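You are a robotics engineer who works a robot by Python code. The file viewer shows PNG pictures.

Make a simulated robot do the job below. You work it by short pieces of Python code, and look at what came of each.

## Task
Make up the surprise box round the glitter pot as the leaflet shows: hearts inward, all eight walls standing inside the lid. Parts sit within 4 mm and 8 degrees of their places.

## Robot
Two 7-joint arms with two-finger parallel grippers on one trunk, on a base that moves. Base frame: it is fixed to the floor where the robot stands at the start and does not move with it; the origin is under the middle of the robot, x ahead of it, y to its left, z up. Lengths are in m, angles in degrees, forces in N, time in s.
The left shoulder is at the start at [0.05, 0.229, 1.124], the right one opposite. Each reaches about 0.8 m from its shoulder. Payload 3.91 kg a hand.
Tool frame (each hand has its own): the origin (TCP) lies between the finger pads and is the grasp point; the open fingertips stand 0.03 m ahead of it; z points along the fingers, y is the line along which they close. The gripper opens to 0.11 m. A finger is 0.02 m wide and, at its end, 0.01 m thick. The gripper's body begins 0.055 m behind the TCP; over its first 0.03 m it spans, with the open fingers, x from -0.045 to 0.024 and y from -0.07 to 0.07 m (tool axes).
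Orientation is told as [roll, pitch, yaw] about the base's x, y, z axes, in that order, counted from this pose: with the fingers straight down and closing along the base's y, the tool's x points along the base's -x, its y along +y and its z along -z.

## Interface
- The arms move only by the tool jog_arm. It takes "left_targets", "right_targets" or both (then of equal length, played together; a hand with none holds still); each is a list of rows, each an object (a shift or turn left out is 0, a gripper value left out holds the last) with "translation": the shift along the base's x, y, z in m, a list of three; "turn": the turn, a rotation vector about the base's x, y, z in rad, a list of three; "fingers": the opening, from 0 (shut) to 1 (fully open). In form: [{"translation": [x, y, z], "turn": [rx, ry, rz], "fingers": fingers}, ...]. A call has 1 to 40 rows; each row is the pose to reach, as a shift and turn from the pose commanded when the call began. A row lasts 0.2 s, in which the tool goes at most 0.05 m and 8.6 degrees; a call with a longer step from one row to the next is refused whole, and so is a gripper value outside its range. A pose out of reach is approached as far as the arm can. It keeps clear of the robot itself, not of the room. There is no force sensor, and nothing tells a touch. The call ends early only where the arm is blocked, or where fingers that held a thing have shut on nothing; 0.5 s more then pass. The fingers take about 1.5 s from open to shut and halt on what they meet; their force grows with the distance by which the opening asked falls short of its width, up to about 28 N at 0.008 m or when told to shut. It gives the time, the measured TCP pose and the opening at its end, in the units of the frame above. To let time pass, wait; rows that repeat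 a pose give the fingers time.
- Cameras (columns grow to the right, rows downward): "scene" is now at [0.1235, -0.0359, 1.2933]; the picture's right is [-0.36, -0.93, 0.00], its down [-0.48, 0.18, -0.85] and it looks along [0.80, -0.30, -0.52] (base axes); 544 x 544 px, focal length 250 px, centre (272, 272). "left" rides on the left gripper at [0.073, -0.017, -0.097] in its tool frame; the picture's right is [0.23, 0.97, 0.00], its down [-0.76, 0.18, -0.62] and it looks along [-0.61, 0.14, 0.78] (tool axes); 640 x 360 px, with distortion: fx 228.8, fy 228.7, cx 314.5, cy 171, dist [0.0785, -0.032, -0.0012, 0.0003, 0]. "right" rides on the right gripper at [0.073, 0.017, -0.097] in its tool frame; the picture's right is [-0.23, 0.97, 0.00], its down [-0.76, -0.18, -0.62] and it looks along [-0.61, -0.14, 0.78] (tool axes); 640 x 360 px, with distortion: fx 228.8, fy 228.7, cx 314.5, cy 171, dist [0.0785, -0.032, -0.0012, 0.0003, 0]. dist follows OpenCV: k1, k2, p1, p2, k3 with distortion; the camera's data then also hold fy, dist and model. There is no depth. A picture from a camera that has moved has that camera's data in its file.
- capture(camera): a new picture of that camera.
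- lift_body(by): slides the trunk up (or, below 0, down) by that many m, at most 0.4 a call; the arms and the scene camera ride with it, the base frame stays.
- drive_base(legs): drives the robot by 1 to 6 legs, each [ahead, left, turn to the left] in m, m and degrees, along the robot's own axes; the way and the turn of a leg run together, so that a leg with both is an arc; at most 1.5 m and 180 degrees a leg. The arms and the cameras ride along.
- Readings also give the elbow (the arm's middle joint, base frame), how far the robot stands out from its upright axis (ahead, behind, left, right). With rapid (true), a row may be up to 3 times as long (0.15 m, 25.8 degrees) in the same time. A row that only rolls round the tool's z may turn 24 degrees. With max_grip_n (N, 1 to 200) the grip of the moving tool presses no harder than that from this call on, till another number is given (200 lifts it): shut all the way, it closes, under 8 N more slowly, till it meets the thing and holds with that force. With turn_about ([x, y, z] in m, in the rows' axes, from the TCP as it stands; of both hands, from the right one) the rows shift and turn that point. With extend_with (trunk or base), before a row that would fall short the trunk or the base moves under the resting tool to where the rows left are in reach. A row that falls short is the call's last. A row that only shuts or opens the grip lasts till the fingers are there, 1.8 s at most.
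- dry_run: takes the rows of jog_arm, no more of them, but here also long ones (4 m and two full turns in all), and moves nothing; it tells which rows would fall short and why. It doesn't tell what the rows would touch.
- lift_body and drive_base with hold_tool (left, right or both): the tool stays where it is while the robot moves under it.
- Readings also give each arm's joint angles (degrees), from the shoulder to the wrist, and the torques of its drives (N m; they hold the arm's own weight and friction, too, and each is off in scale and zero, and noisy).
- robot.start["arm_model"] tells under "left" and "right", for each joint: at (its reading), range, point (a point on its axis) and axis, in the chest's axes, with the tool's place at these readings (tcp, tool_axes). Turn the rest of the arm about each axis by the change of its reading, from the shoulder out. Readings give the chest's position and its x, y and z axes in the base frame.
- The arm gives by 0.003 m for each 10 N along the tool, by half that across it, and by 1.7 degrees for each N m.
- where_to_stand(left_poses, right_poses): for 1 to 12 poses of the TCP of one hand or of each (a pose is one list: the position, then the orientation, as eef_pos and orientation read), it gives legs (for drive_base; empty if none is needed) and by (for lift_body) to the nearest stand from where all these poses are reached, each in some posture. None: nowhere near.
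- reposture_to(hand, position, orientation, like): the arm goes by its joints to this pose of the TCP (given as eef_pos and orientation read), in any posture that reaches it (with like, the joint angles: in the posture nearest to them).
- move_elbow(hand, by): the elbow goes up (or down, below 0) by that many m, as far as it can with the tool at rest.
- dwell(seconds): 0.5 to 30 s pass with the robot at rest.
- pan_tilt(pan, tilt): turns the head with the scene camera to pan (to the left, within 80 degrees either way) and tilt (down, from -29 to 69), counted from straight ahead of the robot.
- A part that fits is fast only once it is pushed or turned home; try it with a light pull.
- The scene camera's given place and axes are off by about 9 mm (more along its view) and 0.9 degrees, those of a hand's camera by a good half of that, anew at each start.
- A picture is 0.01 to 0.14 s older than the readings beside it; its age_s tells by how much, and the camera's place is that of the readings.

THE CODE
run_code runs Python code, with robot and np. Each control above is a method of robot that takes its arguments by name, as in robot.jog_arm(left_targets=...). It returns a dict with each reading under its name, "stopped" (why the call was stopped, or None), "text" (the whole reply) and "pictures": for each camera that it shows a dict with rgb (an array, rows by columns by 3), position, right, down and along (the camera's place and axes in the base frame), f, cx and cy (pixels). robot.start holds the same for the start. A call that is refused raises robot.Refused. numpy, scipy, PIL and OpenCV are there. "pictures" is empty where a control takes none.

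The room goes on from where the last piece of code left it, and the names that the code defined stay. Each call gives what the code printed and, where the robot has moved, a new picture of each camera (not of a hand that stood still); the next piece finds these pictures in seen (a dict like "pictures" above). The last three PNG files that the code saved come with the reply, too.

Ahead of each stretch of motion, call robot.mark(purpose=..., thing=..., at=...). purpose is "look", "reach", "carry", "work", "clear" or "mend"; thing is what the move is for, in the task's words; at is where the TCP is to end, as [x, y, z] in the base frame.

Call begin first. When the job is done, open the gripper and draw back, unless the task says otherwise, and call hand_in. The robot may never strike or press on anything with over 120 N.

Request:
begin()

```text
The code runs in /workdir/runs/start0.
time_s: 0.0
left_eef_pos: [0.3531, -0.0107, 1.1369]
left_orientation: [0.1, 0.0, 0.0]
left_grip_width: 0.1098
left_joint angles: [109.3, 11.9, -73.5, 96.6, -67.8, 107.1, -89.1]
left_joint torques: [10.87, 0.06, 4.69, -2.54, 0.2, 0.16, 0.16]
left_elbow: [0.3375, 0.2702, 1.2306]
right_eef_pos: [0.311, -0.3658, 1.1539]
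right_orientation: [-0.1, 0.0, 0.0]
right_grip_width: 0.1103
right_joint angles: [-2.0, 110.7, 33.2, 113.5, -57.3, 107.7, -144.7]
right_joint torques: [6.08, 8.61, 4.62, -2.18, 0.14, -0.02, 0.03]
right_elbow: [0.0726, -0.5144, 1.2424]
trunk travel left (down, up): [-0.344, 0.159]
robot x, y, heading: [-0.0017, -0.0001, -0.0]
stands out: [0.409, 0.295, 0.332, 0.586]
chest position: [-0.0004, 0.0001, 1.1235]
chest axes: [[1.0, 0.0, 0.0], [0.0, 1.0, 0.0], [0.0, 0.0, 1.0]]
head pan, tilt: [-20.9, 31.2]
at 0 s; pictures: scene, right, left
```

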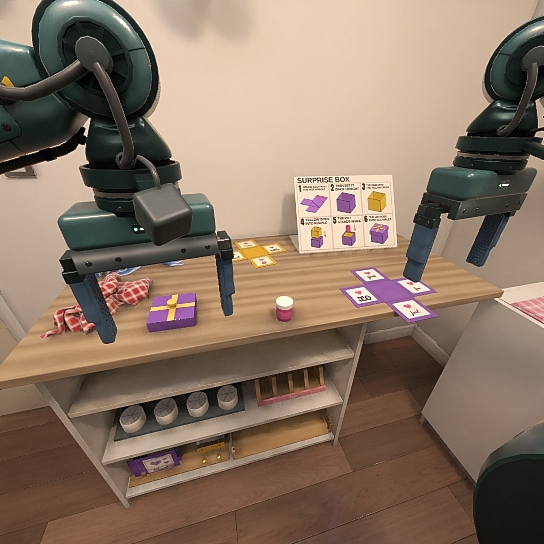

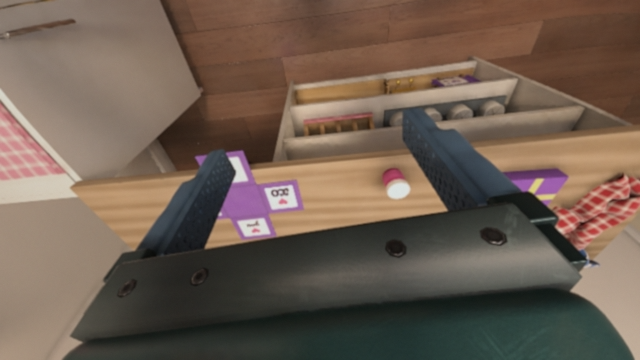

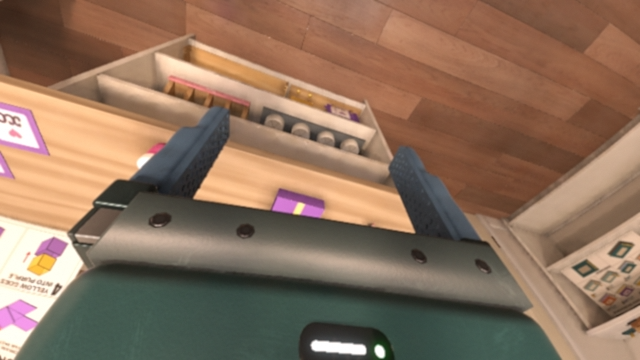

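```python
from PIL import Image
import cv2
print(robot.start.keys())
print(robot.start['text'])
P=robot.start['pictures']
for k,v in P.items():
    print(k,{a:b for a,b in v.items() if a!='rgb'})
def crop(p,box,s,name):
    im=Image.fromarray(p['rgb'] if isinstance(p,dict) else p).crop(box)
    im=im.resize((int(im.width*s),int(im.height*s)),Image.BICUBIC); im.save(name)
crop(P['scene'],(285,168,405,260),9,'a.png')
crop(P['scene'],(130,225,450,345),4,'b.png')
print(robot.start['arm_model'])
```

```text
dict_keys(['stopped', 'text', 'time_s', 'left_eef_pos', 'left_orientation', 'left_grip_width', 'left_joint angles', 'left_joint torques', 'left_elbow', 'right_eef_pos', 'right_orientation', 'right_grip_width', 'right_joint angles', 'right_joint torques', 'right_elbow', 'trunk travel left (down, up)', 'robot x, y, heading', 'stands out', 'chest position', 'chest axes', 'head pan, tilt', 'pictures', 'arm_model'])
time_s: 0.0
left_eef_pos: [0.3531, -0.0107, 1.1369]
left_orientation: [0.1, 0.0, 0.0]
left_grip_width: 0.1098
left_joint angles: [109.3, 11.9, -73.5, 96.6, -67.8, 107.1, -89.1]
left_joint torques: [10.87, 0.06, 4.69, -2.54, 0.2, 0.16, 0.16]
left_elbow: [0.3375, 0.2702, 1.2306]
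right_eef_pos: [0.311, -0.3658, 1.1539]
right_orientation: [-0.1, 0.0, 0.0]
right_grip_width: 0.1103
right_joint angles: [-2.0, 110.7, 33.2, 113.5, -57.3, 107.7, -144.7]
right_joint torques: [6.08, 8.61, 4.62, -2.18, 0.14, -0.02, 0.03]
right_elbow: [0.0726, -0.5144, 1.2424]
trunk travel left (down, up): [-0.344, 0.159]
robot x, y, heading: [-0.0017, -0.0001, -0.0]
stands out: [0.409, 0.295, 0.332, 0.586]
chest position: [-0.0004, 0.0001, 1.1235]
chest axes: [[1.0, 0.0, 0.0], [0.0, 1.0, 0.0], [0.0, 0.0, 1.0]]
head pan, tilt: [-20.9, 31.2]
scene {'position': array([ 0.1235, -0.0359,  1.2933]), 'right': array([-0.3561, -0.9345,  0.    ]), 'down': array([-0.4847,  0.1847, -0.855 ]), 'along': array([ 0.7989, -0.3044, -0.5187]), 'f': 249.6, 'cx': 272.0, 'cy': 272.0, 'age_s': 0.053}
right {'position': array([ 0.2371, -0.3487,  1.2499]), 'right': array([ 0.2271,  0.9738, -0.0029]), 'down': array([ 0.7626, -0.176 ,  0.6224]), 'along': array([ 0.6056, -0.1436, -0.7826]), 'f': 228.8, 'cx': 314.5, 'cy': 171.0, 'fy': 228.7, 'dist': array([ 0.0785, -0.032 , -0.0012,  0.0003,  0.    ]), 'model': 'radial', 'age_s': 0.053}
left {'position': array([ 0.2791, -0.0256,  1.2346]), 'right': array([-2.281e-01,  9.737e-01,  4.000e-04]), 'down': array([0.7623, 0.1784, 0.6223]), 'along': array([ 0.6058,  0.1422, -0.7829]), 'f': 228.8, 'cx': 314.5, 'cy': 171.0, 'fy': 228.7, 'dist': array([ 0.0785, -0.032 , -0.0012,  0.0003,  0.    ]), 'model': 'radial', 'age_s': 0.037}
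{'left': {'at': [109.33, 11.9, -73.5, 96.62, -67.85, 107.1, -89.1], 'range': [[-66.0, 170.0], [-23.0, 147.0], [-147.0, 147.0], [2.0, 144.0], [-164.0, 164.0], [-115.0, 115.0], [-172.0, 172.0]], 'point': [[0.05, 0.1646, 0.0], [0.05, 0.229, 0.0], [0.1359, 0.2482, 0.0301], [0.3381, 0.2741, 0.1071], [0.3552, 0.1843, 0.1425], [0.3523, -0.0106, 0.2025], [0.3523, -0.0106, 0.1475]], 'axis': [[0.0, -1.0, 0.0], [-0.3311, 0.0, 0.9436], [-0.9233, -0.2061, -0.324], [0.3727, -0.278, -0.8853], [0.0146, 0.9557, -0.2939], [0.9999, -0.0153, -0.0002], [0.0002, -0.0001, 1.0]], 'slides': [False, False, False, False, False, False, False], 'tcp': [0.3522, -0.0106, 0.0125], 'tool_axes': [[-1.0, -0.0003, 0.0002], [-0.0003, 1.0, 0.0001], [-0.0002, 0.0001, -1.0]]}, 'right': {'at': [-2.01, 110.67, 33.22, 113.5, -57.29, 107.67, -144.72], 'range': [[-66.0, 170.0], [-23.0, 147.0], [-147.0, 147.0], [2.0, 144.0], [-164.0, 164.0], [-115.0, 115.0], [-172.0, 172.0]], 'point': [[0.05, -0.1646, 0.0], [0.05, -0.229, 0.0], [0.0512, -0.316, 0.0328], [0.0709, -0.5152, 0.119], [0.1527, -0.4779, 0.1584], [0.3114, -0.3656, 0.22], [0.3114, -0.3657, 0.165]], 'axis': [[0.0, -1.0, 0.0], [-0.9994, 0.0, 0.035], [0.0124, -0.9356, 0.3528], [-0.52, 0.2954, 0.8014], [0.7783, 0.5505, 0.3021], [-0.5771, 0.8166, -0.0012], [-0.0005, -0.0018, -1.0]], 'slides': [False, False, False, False, False, False, False], 'tcp': [0.3113, -0.366, 0.03], 'tool_axes': [[-1.0, 0.0005, 0.0005], [0.0005, 1.0, -0.0018], [-0.0005, -0.0018, -1.0]]}}
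at 0 s; pictures: a.png, b.png
```

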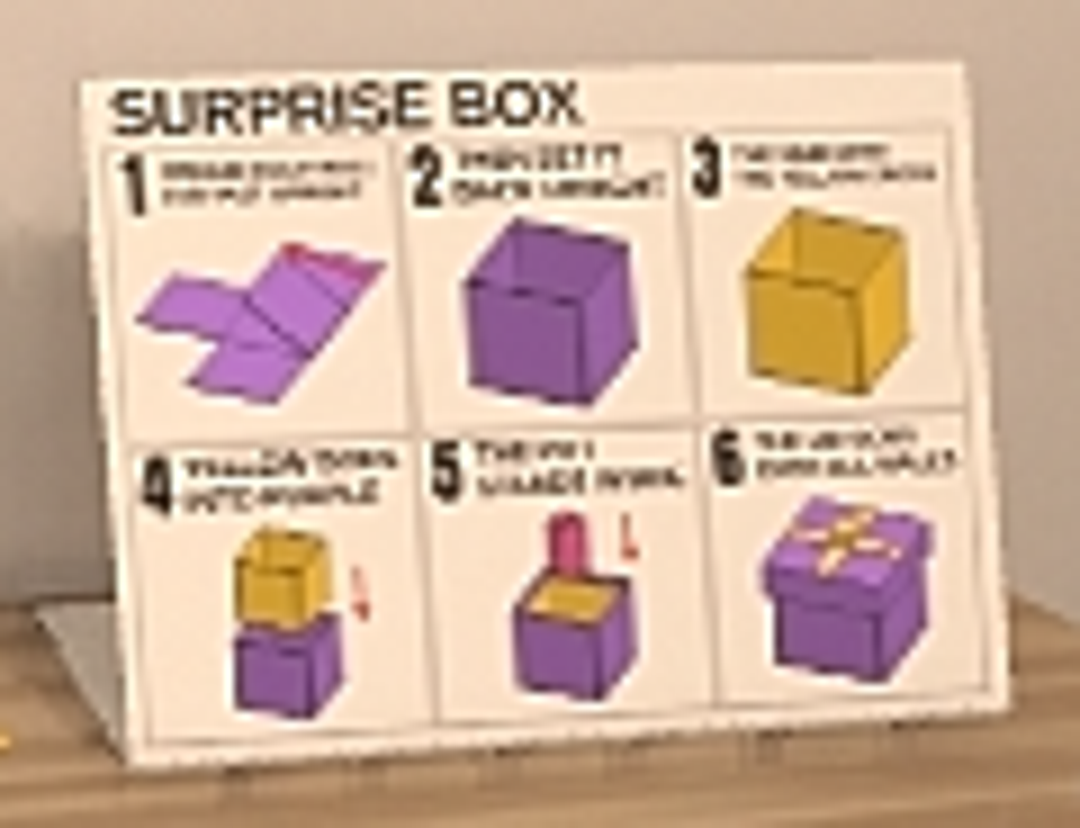

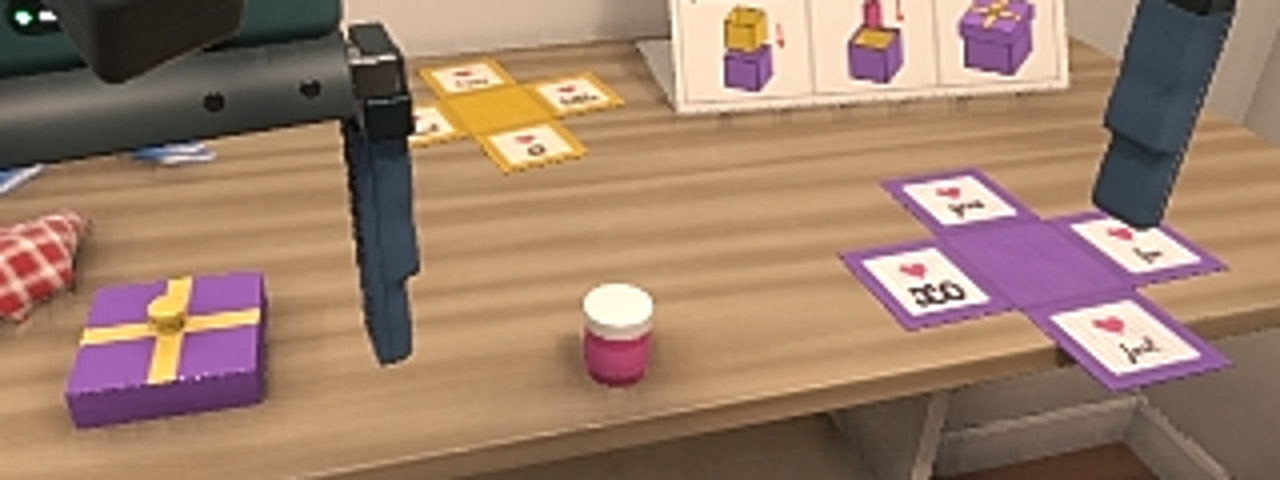

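```python
from scipy.spatial.transform import Rotation as Rot
np.set_printoptions(precision=4,suppress=True,linewidth=160)
def cap(cam,n=1):
    ims=[]
    for i in range(n):
        r=robot.capture(camera=cam); p=r['pictures'][cam]; ims.append(p['rgb'].astype(float))
    p=dict(p); p['rgb']=np.clip(np.mean(ims,0)+.5,0,255).astype(np.uint8); return p
def Kd(p):
    K=np.array([[p['f'],0,p['cx']],[0,p.get('fy',p['f']),p['cy']],[0,0,1.]]); d=np.array(p.get('dist',np.zeros(5)),float); return K,d
def camR(p):
    R=np.array([p['right'],p['down'],p['along']]).T
    u,s,vt=np.linalg.svd(R); return u@vt
def ray(p,uv):
    K,d=Kd(p); x=cv2.undistortPoints(np.array([[uv]],float),K,d)[0,0]
    v=camR(p)@np.array([x[0],x[1],1]); return np.array(p['position']),v/np.linalg.norm(v)
def onz(p,uv,z):
    o,v=ray(p,uv); return o+v*(z-o[2])/v[2]
def proj(p,X):
    K,d=Kd(p); X=np.atleast_2d(np.array(X,float)); Y=(X-p['position'])@camR(p)
    return cv2.projectPoints(Y,np.zeros(3),np.zeros(3),K,d)[0][:,0]
def tri(obs):
    A=np.zeros((3,3));b=np.zeros(3);rs=[]
    for p,uv in obs:
        o,v=ray(p,uv);M=np.eye(3)-np.outer(v,v);A+=M;b+=M@o;rs.append((o,M))
    X=np.linalg.solve(A,b); return X,[np.linalg.norm(M@(X-o)) for o,M in rs]
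S0=cap('scene',6);R0=cap('right',6);L0=cap('left',6)
crop(S0,(285,168,405,260),9,'a.png')
crop(R0,(170,130,430,260),5,'b.png')
crop(S0,(330,255,450,335),10,'c.png')
r=robot.capture(camera='scene');print(r['text'])
```

```text
taken
at 0 s; pictures: a.png, b.png, c.png
```

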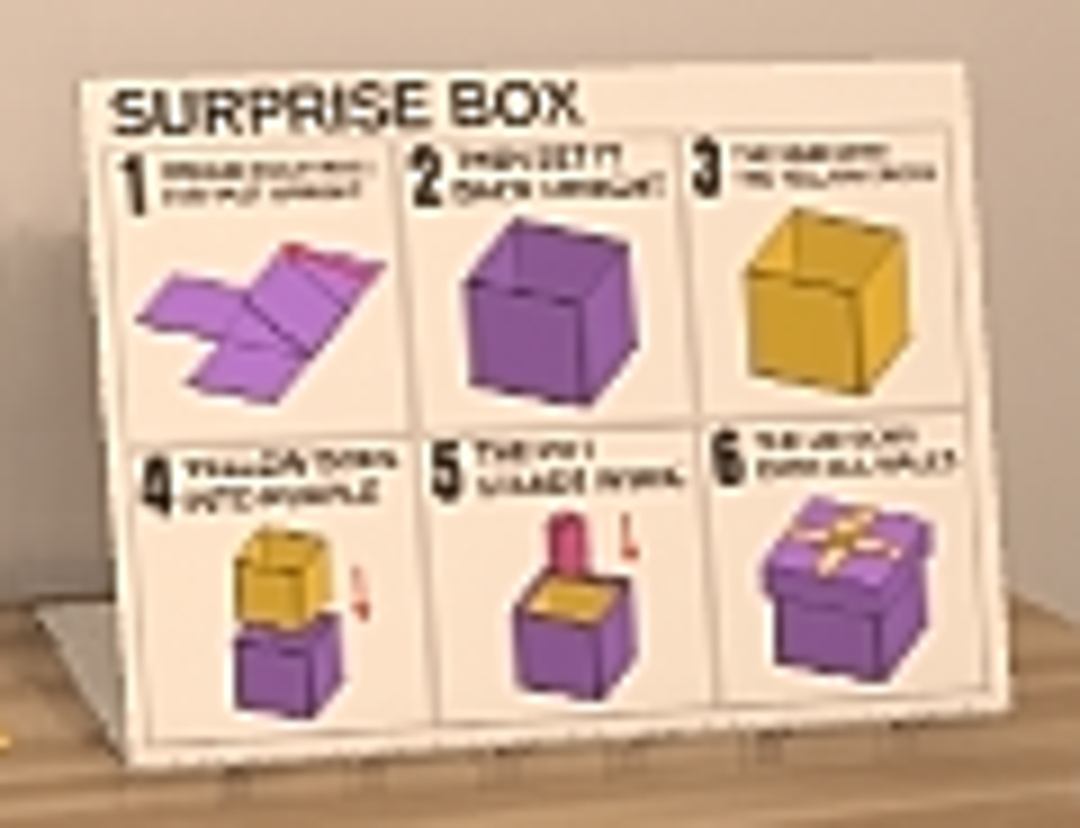

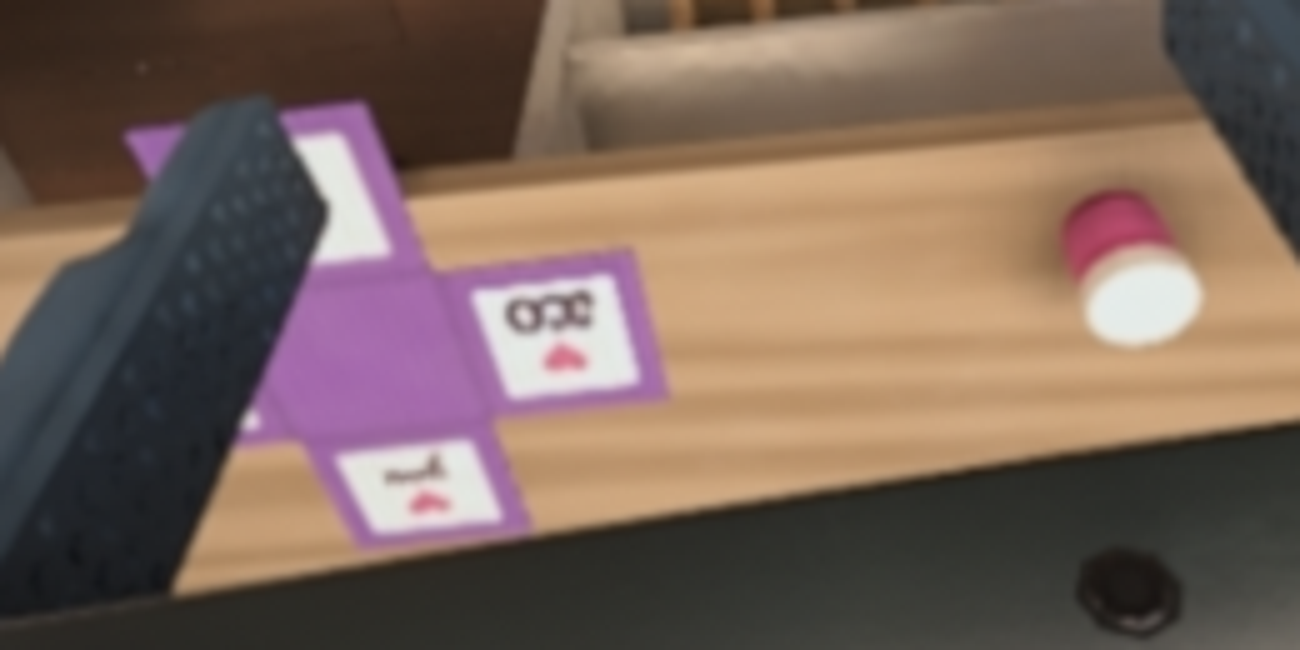

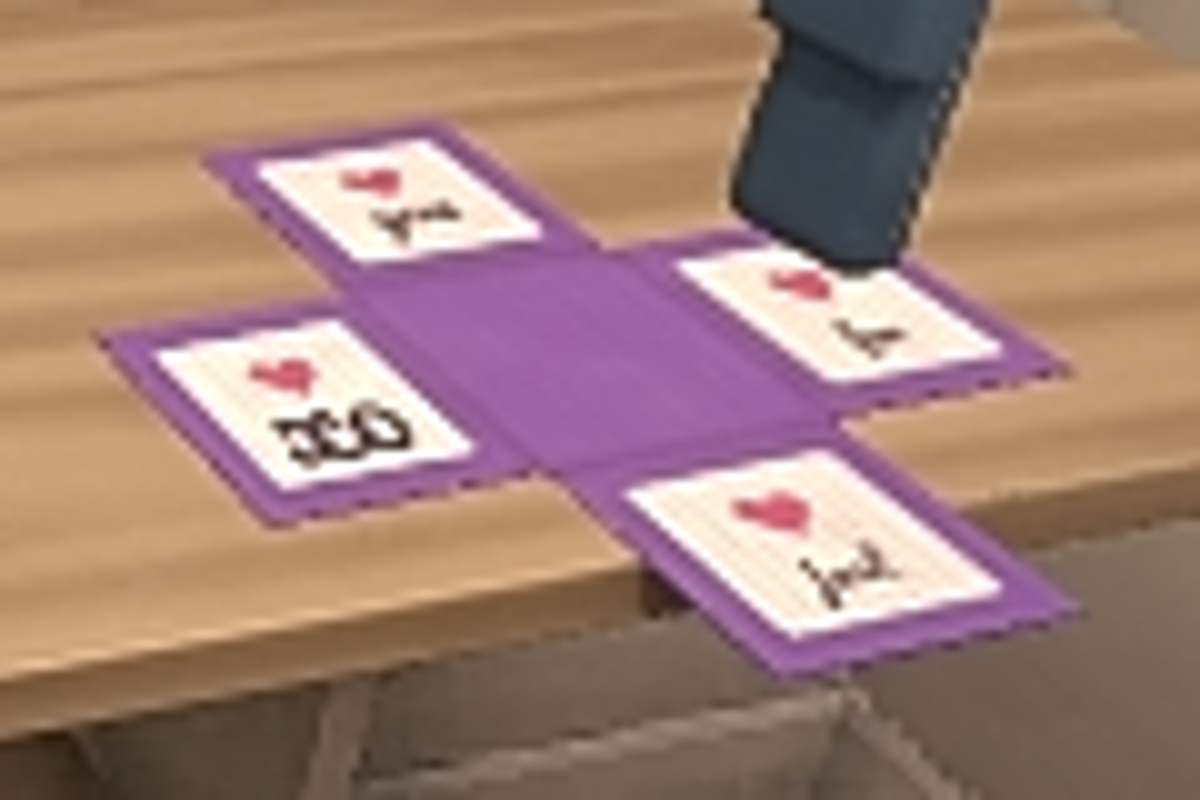

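```python
def s_(x,y): return (330+x/10-.5,255+y/10-.5)
def r_(x,y): return (170+x/5-.5,130+y/5-.5)
pairs=[((790,682),(365,100)),((1085,607),(123,133)),((272,528),(632,248)),((92,333),(670,398)),((198,155),(535,532)),((440,115),(358,548)),((540,470),(435,270)),((340,298),(492,417))]
for a,b in pairs: print(tri([(S0,s_(*a)),(R0,r_(*b))]))
print('pot top',tri([(S0,(130+618/4-.5,225+303/4-.5)),(R0,r_(1142,302))]))
crop(S0,(220,228,300,278),14,'a.png')
crop(S0,(135,280,215,340),14,'b.png')
crop(L0,(0,80,340,360),3.5,'c.png')
```

```text
(array([ 0.4737, -0.571 ,  0.8173]), [np.float64(0.002125632141739322), np.float64(0.00212563214173932)])
(array([ 0.4774, -0.6967,  0.8005]), [np.float64(0.0004163212554730476), np.float64(0.0004163212554728914)])
(array([ 0.5801, -0.4783,  0.8195]), [np.float64(0.003722953653051615), np.float64(0.0037229536530517565)])
(array([ 0.688 , -0.4876,  0.8191]), [np.float64(0.004776376739287275), np.float64(0.004776376739287386)])
(array([ 0.7845, -0.599 ,  0.8152]), [np.float64(0.008413598765684217), np.float64(0.00841359876568385)])
(array([ 0.7906, -0.7205,  0.8034]), [np.float64(0.0074502797820145674), np.float64(0.007450279782014691)])
(array([ 0.5815, -0.5834,  0.8094]), [np.float64(0.0023807626223915244), np.float64(0.0023807626223916055)])
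(array([ 0.6943, -0.5958,  0.8043]), [np.float64(0.005902159332781562), np.float64(0.00590215933278162)])
pot top (array([ 0.6066, -0.2534,  0.8866]), [np.float64(0.00174951376849589), np.float64(0.0017495137684956751)])
at 0 s; pictures: a.png, b.png, c.png
```

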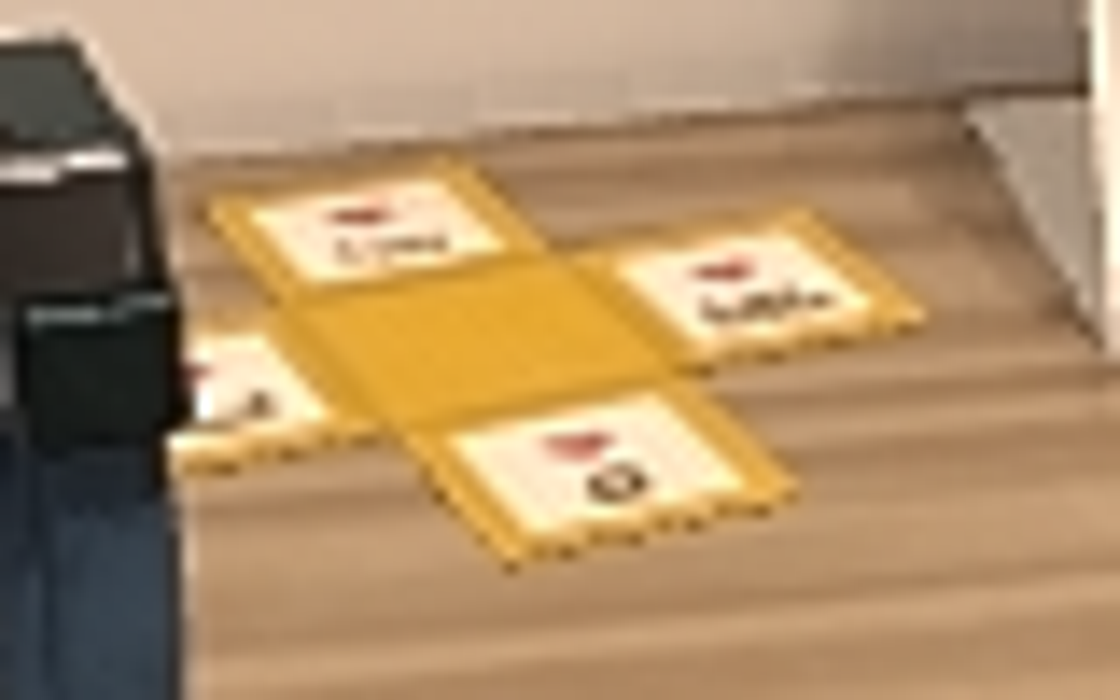

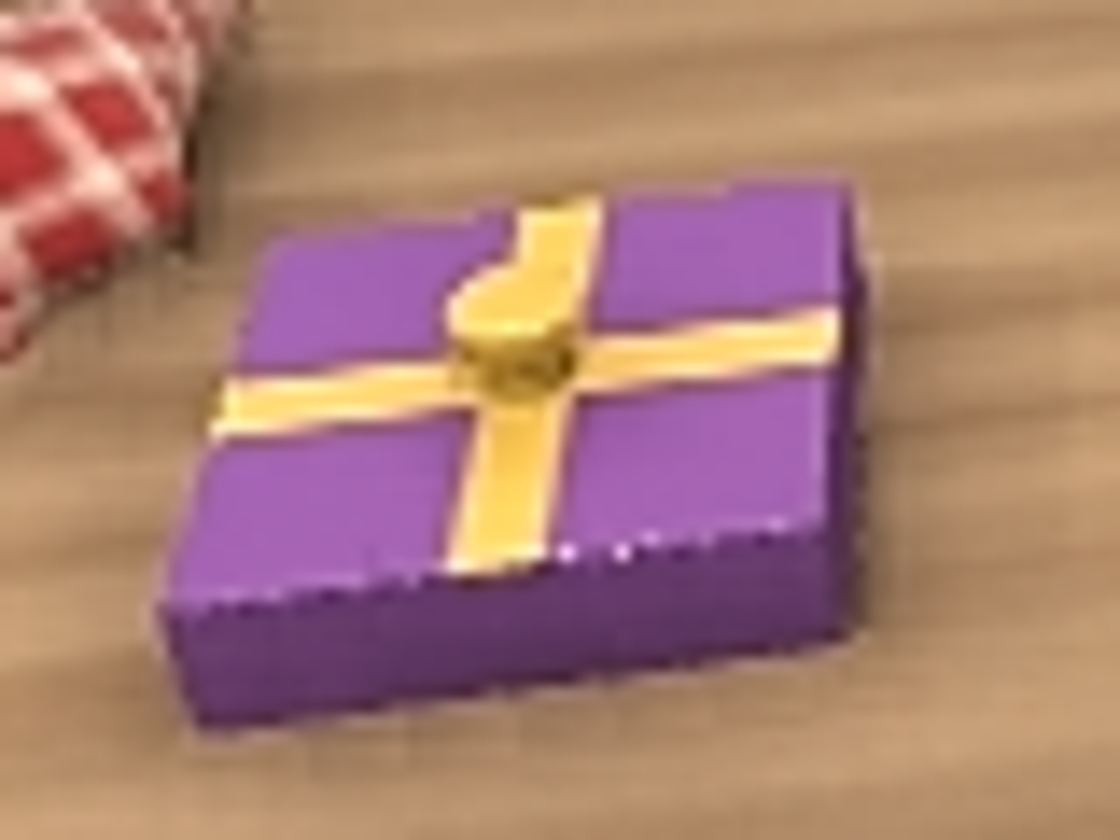

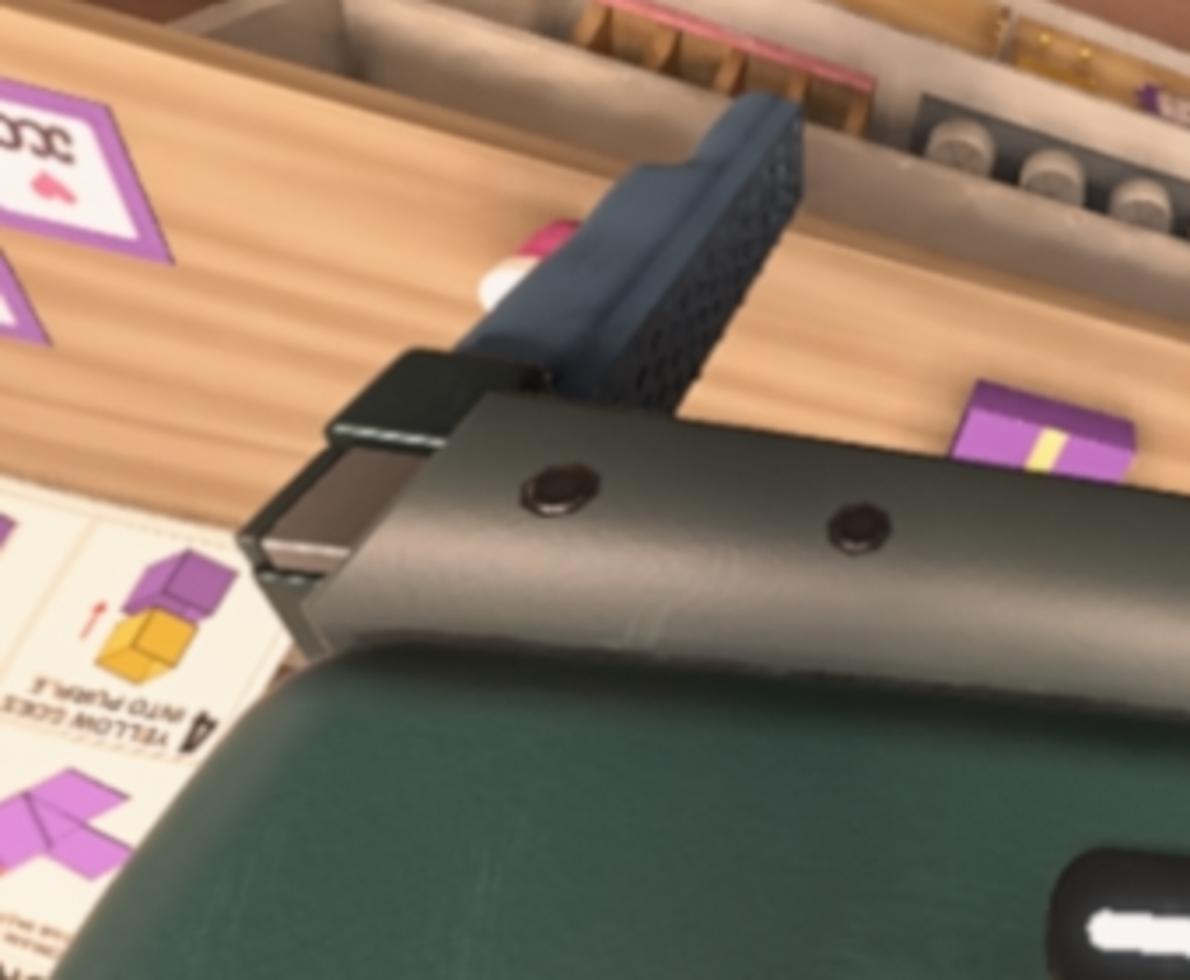

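```python
def l_(x,y): return (0+x/3.5-.5,80+y/3.5-.5)
print(tri([(L0,l_(105,103)),(R0,r_(632,248))]))
print(tri([(L0,l_(176,265)),(R0,r_(670,398))]))
print(tri([(L0,l_(53,346)),(R0,r_(535,532))]))
def top(p,z,x0,x1,y0,y1,res=0.001,name=None,grid=0.05):
    xs=np.arange(x1,x0,-res); ys=np.arange(y1,y0,-res)
    X,Y=np.meshgrid(xs,ys,indexing='ij'); Q=np.stack([X.ravel(),Y.ravel(),np.full(X.size,z)],1)
    C=(Q-p['position'])@camR(p); K,d=Kd(p)
    x=C[:,0]/C[:,2];y=C[:,1]/C[:,2];r2=x*x+y*y;k=1+d[0]*r2+d[1]*r2*r2
    u=K[0,0]*(x*k+2*d[2]*x*y+d[3]*(r2+2*x*x))+K[0,2]; v=K[1,1]*(y*k+d[2]*(r2+2*y*y)+2*d[3]*x*y)+K[1,2]
    bad=(C[:,2]<=0)|(r2>3.2); u[bad]=-10
    im=cv2.remap(p['rgb'],u.reshape(X.shape).astype(np.float32),v.reshape(X.shape).astype(np.float32),cv2.INTER_CUBIC)
    if name:
        g=im.copy()
        for gx in np.arange(np.ceil(x0/grid)*grid,x1,grid):
            i=int(round((x1-gx)/res)); cv2.line(g,(0,i),(g.shape[1],i),(0,255,255),1); cv2.putText(g,'%.2f'%gx,(2,i-2),0,.45,(255,255,255),1)
        for gy in np.arange(np.ceil(y0/grid)*grid,y1,grid):
            j=int(round((y1-gy)/res)); cv2.line(g,(j,0),(j,g.shape[0]),(0,255,255),1); cv2.putText(g,'%.2f'%gy,(j+2,12),0,.45,(255,255,255),1)
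        Image.fromarray((g*.5+im*.5).astype(np.uint8)).save(name)
    return im
top(S0,0.83,0.4,1.35,-1.05,0.45,0.0011,'a.png',0.1);
```

```text
(array([ 0.5659, -0.4716,  0.8402]), [np.float64(0.001717663414902536), np.float64(0.001717663414902482)])
(array([ 0.6699, -0.4807,  0.8397]), [np.float64(0.0021369641869826025), np.float64(0.0021369641869824984)])
(array([ 0.7584, -0.585 ,  0.8411]), [np.float64(0.0039429112314157706), np.float64(0.00394291123141596)])
at 0 s; pictures: a.png
```

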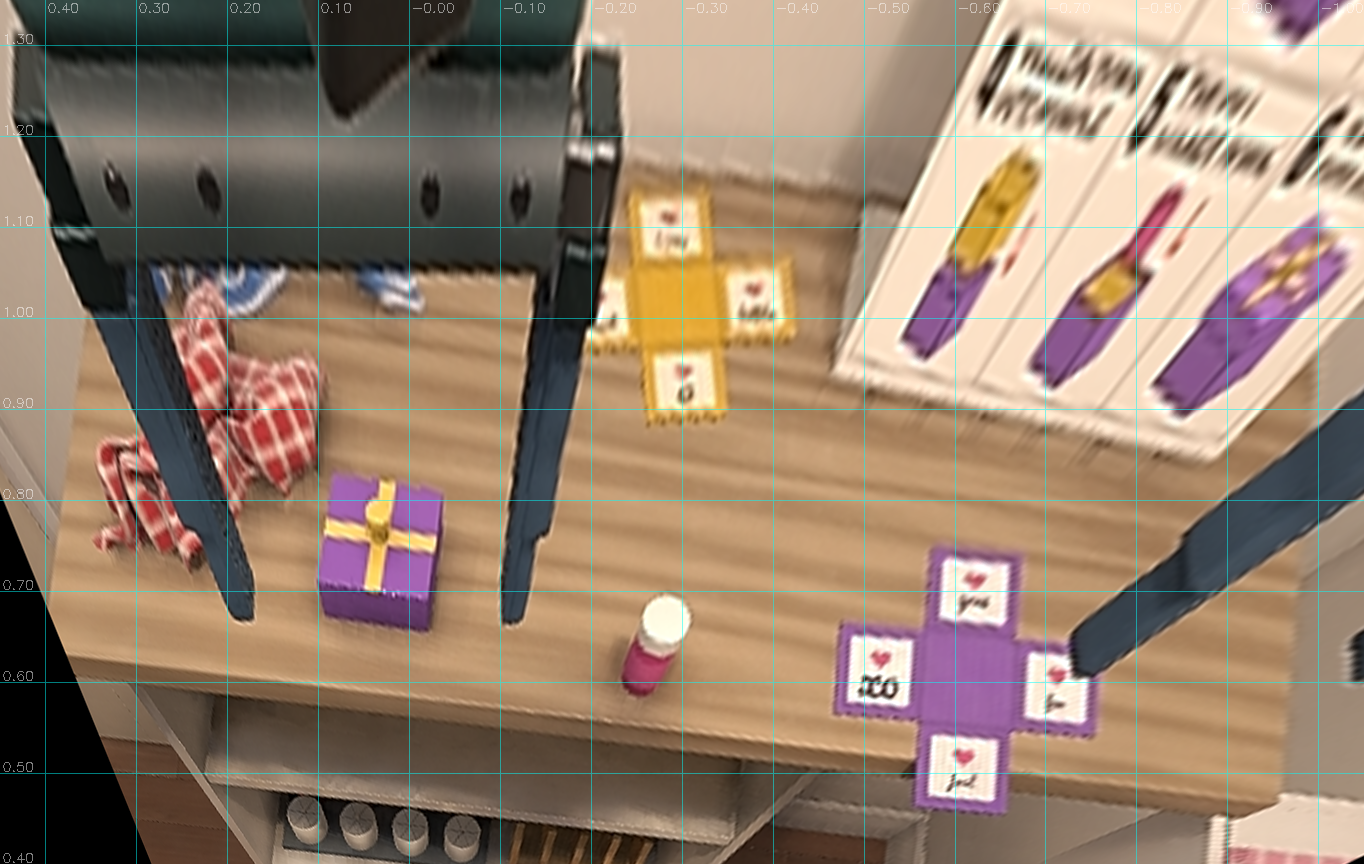

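```python
AM=robot.start['arm_model']
def fk(h,q,full=False):
    m=AM[h];R=np.eye(3);t=np.zeros(3);pts=[];axs=[]
    for i in range(7):
        p=np.array(m['point'][i]);a=np.array(m['axis'][i]);a=a/np.linalg.norm(a)
        pts.append(R@p+t);axs.append(R@a)
        th=np.radians(q[i]-m['at'][i]);Kx=np.array([[0,-a[2],a[1]],[a[2],0,-a[0]],[-a[1],a[0],0]])
        Ri=np.eye(3)+np.sin(th)*Kx+(1-np.cos(th))*Kx@Kx
        t=t+R@(p-Ri@p);R=R@Ri
    P=R@np.array(m['tcp'])+t;Rt=R@np.array(m['tool_axes']).T
    return (P,Rt,np.array(pts),np.array(axs)) if full else (P,Rt)
def ik(h,P,Rt,q0,it=60,null=0.0):
    q=np.array(q0,float);rg=np.array(AM[h]['range']);mid=rg.mean(1);hw=(rg[:,1]-rg[:,0])/2
    for k in range(it):
        p,R,pts,axs=fk(h,q,True)
        e=np.r_[P-p,0.25*Rot.from_matrix(Rt@R.T).as_rotvec()]
        J=np.vstack([np.cross(axs,p-pts).T,0.25*axs.T])
        Ji=J.T@np.linalg.inv(J@J.T+1e-4*np.eye(6));dq=Ji@e
        if null and k<it-8: dq+=(np.eye(7)-Ji@J)@(-null*((q-mid)/hw)**5)
        dq=np.degrees(dq);s=np.abs(dq).max()
        if s>15:dq*=15/s
        q=np.clip(q+dq,rg[:,0],rg[:,1])
        if s<0.02:break
    p,R=fk(h,q);return q,np.linalg.norm(np.r_[P-p,0.25*Rot.from_matrix(Rt@R.T).as_rotvec()]),np.min(np.minimum(q-rg[:,0],rg[:,1]-q))
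RD=np.diag([-1.,1,-1])
def o2R(o): return Rot.from_euler('xyz',o,degrees=True).as_matrix()@RD
def R2o(R): return Rot.from_matrix(R@RD).as_euler('xyz',degrees=True)
def Rz(a): return Rot.from_euler('z',a,degrees=True).as_matrix()
def Ry(a): return Rot.from_euler('y',a,degrees=True).as_matrix()
def Rx(a): return Rot.from_euler('x',a,degrees=True).as_matrix()
print(fk('right',np.zeros(7),True))
# wall pose: cross centre C, yaw psi (0: held wall on -x side), fold th, half base hb, TCP radius r, diagonal al, camera side cs(+1: left)
def wallpose(C,psi,th,hb,r,al=0,cs=1,lat=0):
    R0_=np.array([[0,cs,0],[0,0,cs],[1,0,0.]]).T
    R=Rz(psi)@Ry(th)@Rz(al)@R0_
    p=np.array(C)+Rz(psi)@(np.array([-hb,0,0])+Ry(th)@np.array([-r,lat,0]))
    return p,R
rng=np.random.default_rng(0)
def best(h,P,R,n=10):
    rg=np.array(AM[h]['range']);out=[]
    for i in range(n):
        q,e,m=ik(h,P,R,rng.uniform(rg[:,0],rg[:,1])*.7,50,0.3)
        if e<0.002 and not any(np.abs(q-o[0]).max()<25 for o in out): out.append((q,m))
    return out
import time;t=time.time()
path=[(0,0),(0,15),(-10,30),(-25,45),(-40,60),(-55,75),(-70,90),(-85,105),(-90,120),(-90,135),(-90,150),(-90,120),(-90,90)]
for cs in(1,-1):
  for C in([0.58,-0.1,-0.33],[0.58,-0.3,-0.33]):
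    P,R=wallpose(C,0,0,.05,.1,0,cs)
    for q,m in best('right',P,R):
        print(cs,C,q.round(0),round(m));L=[]
        for ps,th in path:
            q,e,m=ik('right',*wallpose(C,ps,th,.05,.1,0,cs),q,30,0.3);L.append((round(e*1000),round(m)))
        print('   ',L,q.round(0))
print(time.time()-t)
```

```text
(array([ 0.05  , -0.2292, -0.8001]), array([[-1.    , -0.0001,  0.0001],
       [-0.0001,  1.    , -0.0001],
       [-0.0001, -0.0001, -1.    ]]), array([[ 0.05  , -0.1646,  0.    ],
       [ 0.05  , -0.229 ,  0.    ],
       [ 0.0501, -0.229 , -0.093 ],
       [ 0.07  , -0.229 , -0.31  ],
       [ 0.05  , -0.2291, -0.4061],
       [ 0.0501, -0.2292, -0.6101],
       [ 0.0501, -0.2292, -0.6651]]), array([[ 0.    , -1.    ,  0.    ],
       [-1.    ,  0.    , -0.0001],
       [ 0.0001, -0.    , -1.    ],
       [ 0.0001, -1.    ,  0.0001],
       [ 0.0002, -0.0001, -1.    ],
       [ 0.0001, -1.    ,  0.0001],
       [ 0.0001, -0.0001, -1.    ]]))
1 [0.58, -0.1, -0.33] [-25. -19.  -9. 105.   5.   8.  64.] 4
    [(0, 7), (0, 10), (0, 18), (0, 8), (0, 0), (15, 0), (24, 0), (48, 0), (81, 0), (41, 0), (0, 8), (40, 0), (132, 0)] [ 112.  -23.  147.   61. -132.  -63.  172.]
1 [0.58, -0.1, -0.33] [ -23.  -12.  -14.  105. -133.  -11. -154.] 11
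    [(0, 11), (51, 0), (189, 0), (0, 7), (0, 28), (0, 30), (0, 32), (0, 38), (0, 45), (0, 48), (0, 46), (0, 46), (0, 31)] [ 89.   8. -97.  54. -86.  84.  46.]
1 [0.58, -0.1, -0.33] [  37.   32.  -99.  105.  -57.  -87. -161.] 11
    [(0, 11), (0, 15), (0, 18), (0, 26), (0, 27), (0, 22), (0, 23), (0, 28), (0, 24), (0, 12), (9, 0), (0, 24), (0, 27)] [  85.    8.  -89.   54.   86.  -88. -134.]
1 [0.58, -0.1, -0.33] [-12.  11. -35. 105.  90.  37.   2.] 34
    [(0, 37), (0, 26), (0, 21), (0, 6), (5, 0), (26, 0), (46, 0), (74, 0), (176, 0), (0, 1), (0, 10), (32, 0), (148, 0)] [113. -23. 147.  62.  45.  62.  -3.]
1 [0.58, -0.3, -0.33] [-24.  10.   6. 109. -10.   5. 112.] 33
    [(0, 35), (0, 22), (0, 15), (0, 21), (0, 9), (0, 2), (1, 0), (0, 3), (0, 15), (0, 11), (12, 0), (1457, 0), (1006, 0)] [-55. 147.  96.   2. -68. -80. 172.]
1 [0.58, -0.3, -0.33] [-22.  -3.  15. 109. 103. -16. -11.] 20
    [(0, 22), (0, 22), (30, 0), (0, 10), (0, 4), (3, 0), (36, 0), (0, 3), (0, 16), (0, 13), (12, 0), (1303, 0), (1093, 0)] [ 56. 147. 107.   2. 103. 111. 172.]
1 [0.58, -0.3, -0.33] [-24.  12.   4. 109.  16.   5.  87.] 35
    [(0, 35), (0, 22), (0, 15), (0, 21), (0, 9), (0, 2), (1, 0), (0, 3), (0, 15), (0, 11), (12, 0), (1457, 0), (1006, 0)] [-55. 147.  96.   2. -68. -80. 172.]
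1 [0.58, -0.3, -0.33] [-22.  36. -15. 109.  88.  27.  31.] 35
    [(0, 35), (0, 22), (30, 0), (0, 10), (0, 4), (3, 0), (36, 0), (0, 3), (0, 16), (0, 13), (12, 0), (1303, 0), (1093, 0)] [ 56. 147. 107.   2. 103. 111. 172.]
-1 [0.58, -0.1, -0.33] [ -25.  -21.   -8.  105.   -9.    8. -103.] 2
    [(0, 3), (0, 23), (0, 26), (0, 13), (4, 0), (6, 0), (0, 21), (0, 32), (0, 39), (0, 40), (0, 36), (0, 36), (0, 27)] [ 84.   8. -87.  54.  84. -88.  46.]
-1 [0.58, -0.1, -0.33] [ -24.  -18.  -10.  105.   16.    8. -126.] 5
    [(0, 4), (0, 21), (0, 26), (0, 13), (4, 0), (6, 0), (0, 21), (0, 32), (0, 39), (0, 40), (0, 36), (0, 36), (0, 27)] [ 84.   8. -87.  54.  84. -88.  46.]
-1 [0.58, -0.1, -0.33] [  9.  28. -64. 105. -73. -63.   7.] 39
    [(0, 39), (0, 26), (0, 26), (0, 13), (4, 0), (6, 0), (0, 21), (0, 32), (0, 39), (0, 40), (0, 36), (0, 36), (0, 27)] [ 84.   8. -87.  54.  84. -88.  46.]
-1 [0.58, -0.3, -0.33] [ -0.  59. -52. 109. -76. -55.  35.] 35
    [(0, 35), (0, 22), (0, 15), (0, 19), (0, 17), (0, 26), (0, 28), (0, 30), (0, 30), (0, 24), (12, 0), (1041, 0), (1014, 0)] [ 170.  -23.  -53.    2.   88. -115. -172.]
-1 [0.58, -0.3, -0.33] [-23.   4.  10. 109. 122.  -9. 155.] 17
    [(0, 28), (0, 10), (37, 0), (0, 11), (0, 3), (6, 0), (51, 0), (0, 4), (0, 16), (0, 13), (12, 0), (1391, 0), (1270, 0)] [ 47. 147.  98.   2.  94. 104. 172.]
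-1 [0.58, -0.3, -0.33] [ 21.  63. -80. 109. -70. -66.  39.] 35
    [(0, 35), (0, 22), (0, 15), (0, 21), (0, 19), (0, 26), (0, 28), (0, 30), (0, 30), (0, 24), (12, 0), (1041, 0), (1014, 0)] [ 170.  -23.  -53.    2.   88. -115. -172.]
1.8857660293579102
at 0 s; pictures: none, as the robot has not moved
```

```python
print('cabinet foot',onz(S0,(421,416),0),onz(S0,(476,480),0),onz(R0,(202,92),0),onz(R0,(160,0),0))
print('shelf foot',onz(S0,(127,506),0),onz(S0,(336,445),0))
path=[(0,0),(-5,10),(-12,20),(-20,30),(-30,45),(-40,60),(-50,75),(-60,90),(-70,105),(-80,120),(-88,135),(-90,145),(-90,130),(-90,110),(-90,90)]
for al in(30,40):
  for C in([0.55,0.0,-0.30],[0.55,-0.15,-0.30],[0.55,-0.3,-0.30]):
    P,R=wallpose(C,0,0,.05,.1,al,1)
    for q,m in best('right',P,R,14):
        q0=q.copy();L=[];Q=[q]
        for ps,th in path:
            q,e,m=ik('right',*wallpose(C,ps,th,.05,.1,al,1),q,30,0.1);L.append((e,m));Q.append(q)
        L=np.array(L);Q=np.array(Q)
        if L[:,0].max()<.002: print(al,C,q0.round(0),Q[12].round(0),q.round(0),'margin',L[:,1].min().round(),'minq6',np.abs(Q[:,5]).min().round(),'step',np.abs(np.diff(Q[1:],axis=0)).max().round())
r=robot.dry_run(right_targets=[{'translation':[0.05,0.1,-0.1],'turn':[0,0,-1.5]}]);print(r)
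```

```text
cabinet foot [ 0.5155 -1.0017  0.    ] [ 0.2327 -0.9963  0.    ] [ 0.5392 -1.045   0.    ] [ 0.1504 -1.0086  0.    ]
shelf foot [0.6636 0.3673 0.    ] [ 0.5561 -0.5201  0.    ]
30 [0.55, 0.0, -0.3] [  50.   31. -111.  111.  -59.  -68. -159.] [  62.   39.  -79.   97.   63.  -25. -104.] [  87.    5.  -92.   80.   58.  -80. -101.] margin 12.0 minq6 25.0 step 24.0
30 [0.55, -0.3, -0.3] [  12.   77.  -68.  108. -110.  -46. -104.] [  26.   51.  -18.   80.  105.  -61. -172.] [  65.   51.  -64.  104.   54.  -79. -131.] margin 0.0 minq6 34.0 step 37.0
40 [0.55, 0.0, -0.3] [  47.   36. -105.  111.  -67.  -52. -154.] [ 55.  38. -74. 101.  32. -29. -80.] [ 83.   6. -91.  86.  43. -82. -96.] margin 15.0 minq6 29.0 step 22.0
40 [0.55, -0.15, -0.3] [  22.   62.  -75.  114. -100.  -34. -125.] [  66.   60.  -88.  102.   75.  -10. -116.] [  81.   33.  -89.  105.   43.  -77. -102.] margin 11.0 minq6 10.0 step 34.0
40 [0.55, -0.3, -0.3] [-17.  12.  27. 103. 107. -62.   3.] [  49.  -11.   66.   88.   17. -111.  156.] [ 32. -19.  19. 110. -15. -96. 156.] margin 2.0 minq6 47.0 step 29.0
{'stopped': None, 'text': 'every row is in reach', 'every row is in reach': '', 'pictures': {}}
at 0 s; pictures: scene
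```

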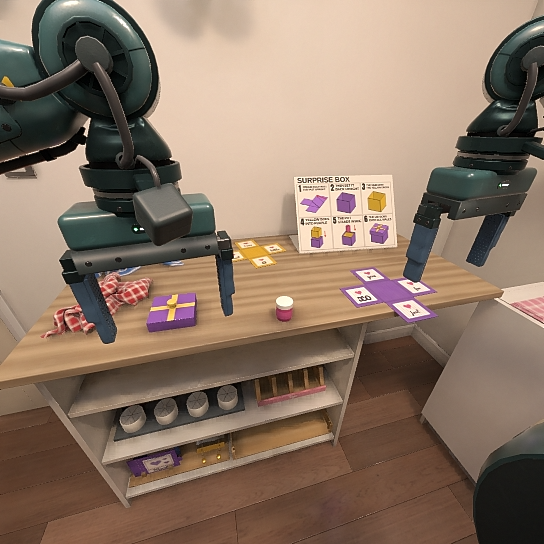

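```python
for al in(30,35,45):
  for C in([0.56,0.05,-0.283],[0.56,-0.03,-0.283],[0.52,-0.03,-0.283],[0.56,-0.03,-0.36],[0.52,0.03,-0.36],[0.56,-0.03,-0.22]):
        q,e,m=ik('right',*wallpose(C,0,0,.05,.096,al,1),[47,36,-105,111,-67,-52,-154],40,0.1)
        q0=q.copy();L=[];Q=[q]
        for ps,th in path:
            q,e,m=ik('right',*wallpose(C,ps,th,.05,.096,al,1),q,30,0.05);L.append((e,m));Q.append(q)
        L=np.array(L);Q=np.array(Q)
        if L[:,0].max()<.002: print(al,C,q0.round(0),Q[12].round(0),q.round(0),'m',L[:,1].min().round(),'q6',np.abs(Q[:,5]).min().round(),'st',np.abs(np.diff(Q[1:],axis=0)).max().round())
from scipy.spatial.transform import Slerp
ST={k:v for k,v in robot.start.items()}
CMD={}
def meas(h): return np.array(ST[h+'_eef_pos']),o2R(ST[h+'_orientation'])
def upd(r,sync=()):
    ST.update({k:v for k,v in r.items() if k!='pictures'})
    for h in sync: CMD[h]=meas(h)
    if r['stopped']: print('STOPPED',r['stopped'])
    return r
for h in('left','right'):CMD[h]=meas(h)
FING={'left':1.,'right':1.}
def show(*hs):
    for h in hs or('right',):
        p,R=meas(h);print(h,p,ST[h+'_orientation'],'w',ST[h+'_grip_width'],'err mm',((p-CMD[h][0])*1000).round(1),'deg',np.degrees(Rot.from_matrix(R@CMD[h][1].T).as_rotvec()).round(1),'\n  q',ST[h+'_joint angles'],'tq',ST[h+'_joint torques'],'t',ST['time_s'],'chest',ST['chest position'])
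def rows(h,poses,base=None):
    p0,R0_=base or CMD[h];out=[]
    for P in poses:
        d={'translation':[float(x) for x in P[0]-p0],'turn':[float(x) for x in Rot.from_matrix(P[1]@R0_.T).as_rotvec()]}
        if len(P)>2 and P[2] is not None:d['fingers']=float(np.clip(P[2],0,1))
        out.append(d)
    return out
def play(right=None,left=None,**kw):
    H={h:list(v) for h,v in(('right',right),('left',left)) if v}
    n=max(len(v) for v in H.values())
    for h in H:H[h]+=[H[h][-1]]*(n-len(H[h]))
    for i in range(0,n,40):
        r=robot.jog_arm(**{h+'_targets':rows(h,v[i:i+40]) for h,v in H.items()},**kw);upd(r)
        for h,v in H.items():
            P=v[i:i+40][-1];CMD[h]=(np.array(P[0]),P[1])
            for P in v[i:i+40]:
                if len(P)>2 and P[2] is not None:FING[h]=P[2]
        if r['stopped'] or any(np.linalg.norm(meas(h)[0]-CMD[h][0])>0.008 for h in H):
            print(r['text'])
            for h in H:CMD[h]=meas(h)
            raise RuntimeError('short')
    return r
def dry(h,poses): return robot.dry_run(**{h+'_targets':rows(h,poses)})['text']
def smooth(T,V,win):
    T=np.array(T);V=np.array(V,float);n=max(1,int(np.ceil((T[-1]+win)/0.2-1e-6)));T=T*((n*0.2-win)/T[-1]);out=[]
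    for i in range(1,n+1):
        ts=np.linspace(i*0.2-win,i*0.2,21);out.append([np.interp(ts,T,V[:,k]).mean() for k in range(V.shape[1])])
    return np.array(out)
def route(h,keys,v=0.18,w=36,win=0.5,start=None):
    # keys: (p,R,fingers or None[,speed])
    p,R=(start or CMD[h])[:2];f=FING[h] if start is None or len(start)<3 else start[2];T=[0];q=Rot.from_matrix(R).as_quat();V=[np.r_[p,q,f]]
    for K in keys:
        p2=np.array(K[0],float);R2=R if K[1] is None else K[1];f2=f if len(K)<3 or K[2] is None else K[2];vv=K[3] if len(K)>3 else v
        rv=Rot.from_matrix(R2@R.T).as_rotvec();dt=max(np.linalg.norm(p2-p)/vv,np.degrees(np.linalg.norm(rv))/w,0.02);t0=T[-1]
        for s in np.linspace(0,1,11)[1:]:
            q2=Rot.from_matrix(Rot.from_rotvec(rv*s).as_matrix()@R).as_quat()
            q=q2 if q2@q>0 else -q2
            T.append(t0+dt*s);V.append(np.r_[p+(p2-p)*s,q,f+(f2-f)*s])
        p,R,f=p2,R2,f2
    return [(x[:3],Rot.from_quat(x[3:7]).as_matrix(),round(x[7],4)) for x in smooth(T,V,win)]
def mark(purpose,thing,at): robot.mark(purpose=purpose,thing=thing,at=[round(float(x),4) for x in at])
```

```text
30 [0.56, 0.05, -0.283] [  55.   21. -112.  108.  -50.  -72. -161.] [  60.   29.  -74.   92.   57.  -32. -101.] [  87.   -5.  -90.   67.   58.  -81. -105.] m 11.0 q6 32.0 st 21.0
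30 [0.56, -0.03, -0.283] [  50.   38. -107.  115.  -60.  -63. -158.] [  61.   41.  -75.   96.   73.  -28. -115.] [  87.   10.  -90.   83.   58.  -81. -104.] m 10.0 q6 28.0 st 24.0
30 [0.52, -0.03, -0.283] [  45.   39. -107.  120.  -63.  -66. -162.] [  57.   45.  -74.  106.   62.  -29. -104.] [ 86.  12. -89.  93.  56. -85. -98.] m 5.0 q6 29.0 st 25.0
30 [0.56, -0.03, -0.36] [  36.   34. -100.  100.  -73.  -57. -150.] [  54.   38.  -77.   88.   76.  -20. -125.] [  76.    9.  -89.   80.   48.  -77. -104.] m 11.0 q6 20.0 st 24.0
30 [0.52, 0.03, -0.36] [  35.   25. -104.   99.  -70.  -64. -158.] [  47.   32.  -72.   95.   48.  -26. -102.] [  73.    0.  -87.   79.   43.  -84. -100.] m 7.0 q6 26.0 st 22.0
30 [0.56, -0.03, -0.22] [  64.   38. -113.  126.  -48.  -69. -162.] [  70.   43.  -76.  100.   76.  -32. -109.] [  97.   10.  -91.   82.   68.  -82. -105.] m 11.0 q6 32.0 st 23.0
35 [0.56, 0.05, -0.283] [  56.   24. -112.  108.  -53.  -65. -159.] [ 58.  29. -73.  95.  43. -33. -89.] [  85.   -4.  -90.   71.   51.  -81. -102.] m 13.0 q6 33.0 st 20.0
35 [0.56, -0.03, -0.283] [  50.   40. -106.  115.  -63.  -56. -155.] [ 60.  42. -75.  99.  56. -26. -99.] [  85.   10.  -89.   86.   51.  -81. -101.] m 11.0 q6 26.0 st 23.0
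35 [0.52, -0.03, -0.283] [  45.   42. -107.  120.  -66.  -59. -159.] [ 55.  45. -72. 108.  46. -30. -91.] [ 84.  12. -89.  96.  49. -86. -96.] m 7.0 q6 30.0 st 24.0
35 [0.56, -0.03, -0.36] [  37.   36.  -98.   99.  -78.  -51. -145.] [  52.   38.  -77.   91.   54.  -18. -105.] [  73.   10.  -87.   83.   39.  -78. -103.] m 12.0 q6 18.0 st 23.0
35 [0.52, 0.03, -0.36] [  35.   27. -103.   99.  -73.  -58. -155.] [ 44.  32. -69.  97.  33. -28. -91.] [ 70.   1. -86.  82.  35. -85. -98.] m 9.0 q6 28.0 st 22.0
35 [0.56, -0.03, -0.22] [  64.   42. -112.  125.  -51.  -61. -159.] [ 69.  44. -77. 103.  61. -31. -96.] [  96.   10.  -91.   86.   61.  -82. -102.] m 12.0 q6 31.0 st 23.0
45 [0.56, 0.05, -0.283] [  55.   29. -109.  108.  -60.  -51. -153.] [ 53.  27. -71.  99.  18. -38. -73.] [ 81.  -3. -89.  77.  37. -83. -96.] m 16.0 q6 38.0 st 20.0
45 [0.56, -0.03, -0.283] [  48.   44. -101.  113.  -73.  -41. -146.] [ 53.  40. -71. 103.  26. -31. -77.] [ 81.  12. -89.  92.  37. -82. -96.] m 16.0 q6 31.0 st 24.0
45 [0.52, -0.03, -0.283] [  45.   46. -103.  118.  -74.  -45. -151.] [ 48.  43. -69. 112.  20. -35. -72.] [ 80.  13. -89. 100.  35. -89. -93.] m 12.0 q6 35.0 st 23.0
45 [0.56, -0.03, -0.36] [  38.   39.  -97.   98.  -91.  -41. -133.] [ 42.  36. -66.  95.  20. -23. -81.] [ 67.  11. -85.  87.  23. -80. -99.] m 15.0 q6 23.0 st 26.0
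45 [0.52, 0.03, -0.36] [  36.   31. -100.   99.  -82.  -46. -146.] [ 36.  29. -65. 100.   7. -32. -75.] [ 64.   1. -85.  86.  19. -87. -97.] m 12.0 q6 32.0 st 22.0
45 [0.56, -0.03, -0.22] [  62.   47. -108.  123.  -59.  -45. -153.] [ 64.  43. -74. 108.  34. -35. -74.] [ 93.  12. -91.  92.  48. -83. -96.] m 13.0 q6 35.0 st 22.0
at 0 s; pictures: none, as the robot has not moved
```

```python
AL=35
mark('clear','left hand out of the way of the purple cross',[0.31,0.27,1.10])
play(left=route('left',[([0.31,0.27,1.10],None)],v=0.22))
p,R=wallpose([0.56,0,0.84],0,0,.052,.096,AL,1);p=p-0.09*R[:,2]+[0,0,0.05]
mark('reach','first wall of the purple cross',np.array([0.049,-0.56,0])+Rz(-6.5)@p)
upd(robot.reposture_to(hand='right',position=list(p),orientation=list(R2o(R)),like=[50,35,-107,113,-60,-58,-156]),['right','left'])
show('right','left');print(ST['right_elbow'],ST['stands out'])
```

```text
right [ 0.3379 -0.0516  0.8898] [90.1, -0.2, -54.9] w 0.1103 err mm [0. 0. 0.] deg [0. 0. 0.] 
  q [54.5, 46.6, -116.9, 133.3, -63.0, -67.4, -163.3] tq [7.82, 0.89, 3.59, 4.93, -0.64, -0.36, 0.02] t 7.2 chest [-0.0004, 0.0001, 1.124]
left [0.3092 0.2698 1.1003] [0.1, 0.0, 0.0] w 0.1098 err mm [0. 0. 0.] deg [0. 0. 0.] 
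  q [111.9, 68.8, -78.1, 126.5, -63.1, 110.3, -116.5] tq [6.42, -3.16, 3.78, -2.91, 0.14, 0.15, 0.2] t 7.2 chest [-0.0004, 0.0001, 1.124]
[0.2259, -0.4411, 0.9857] [0.369, 0.295, 0.575, 0.51]
at 7 s; pictures: scene, right, left
```

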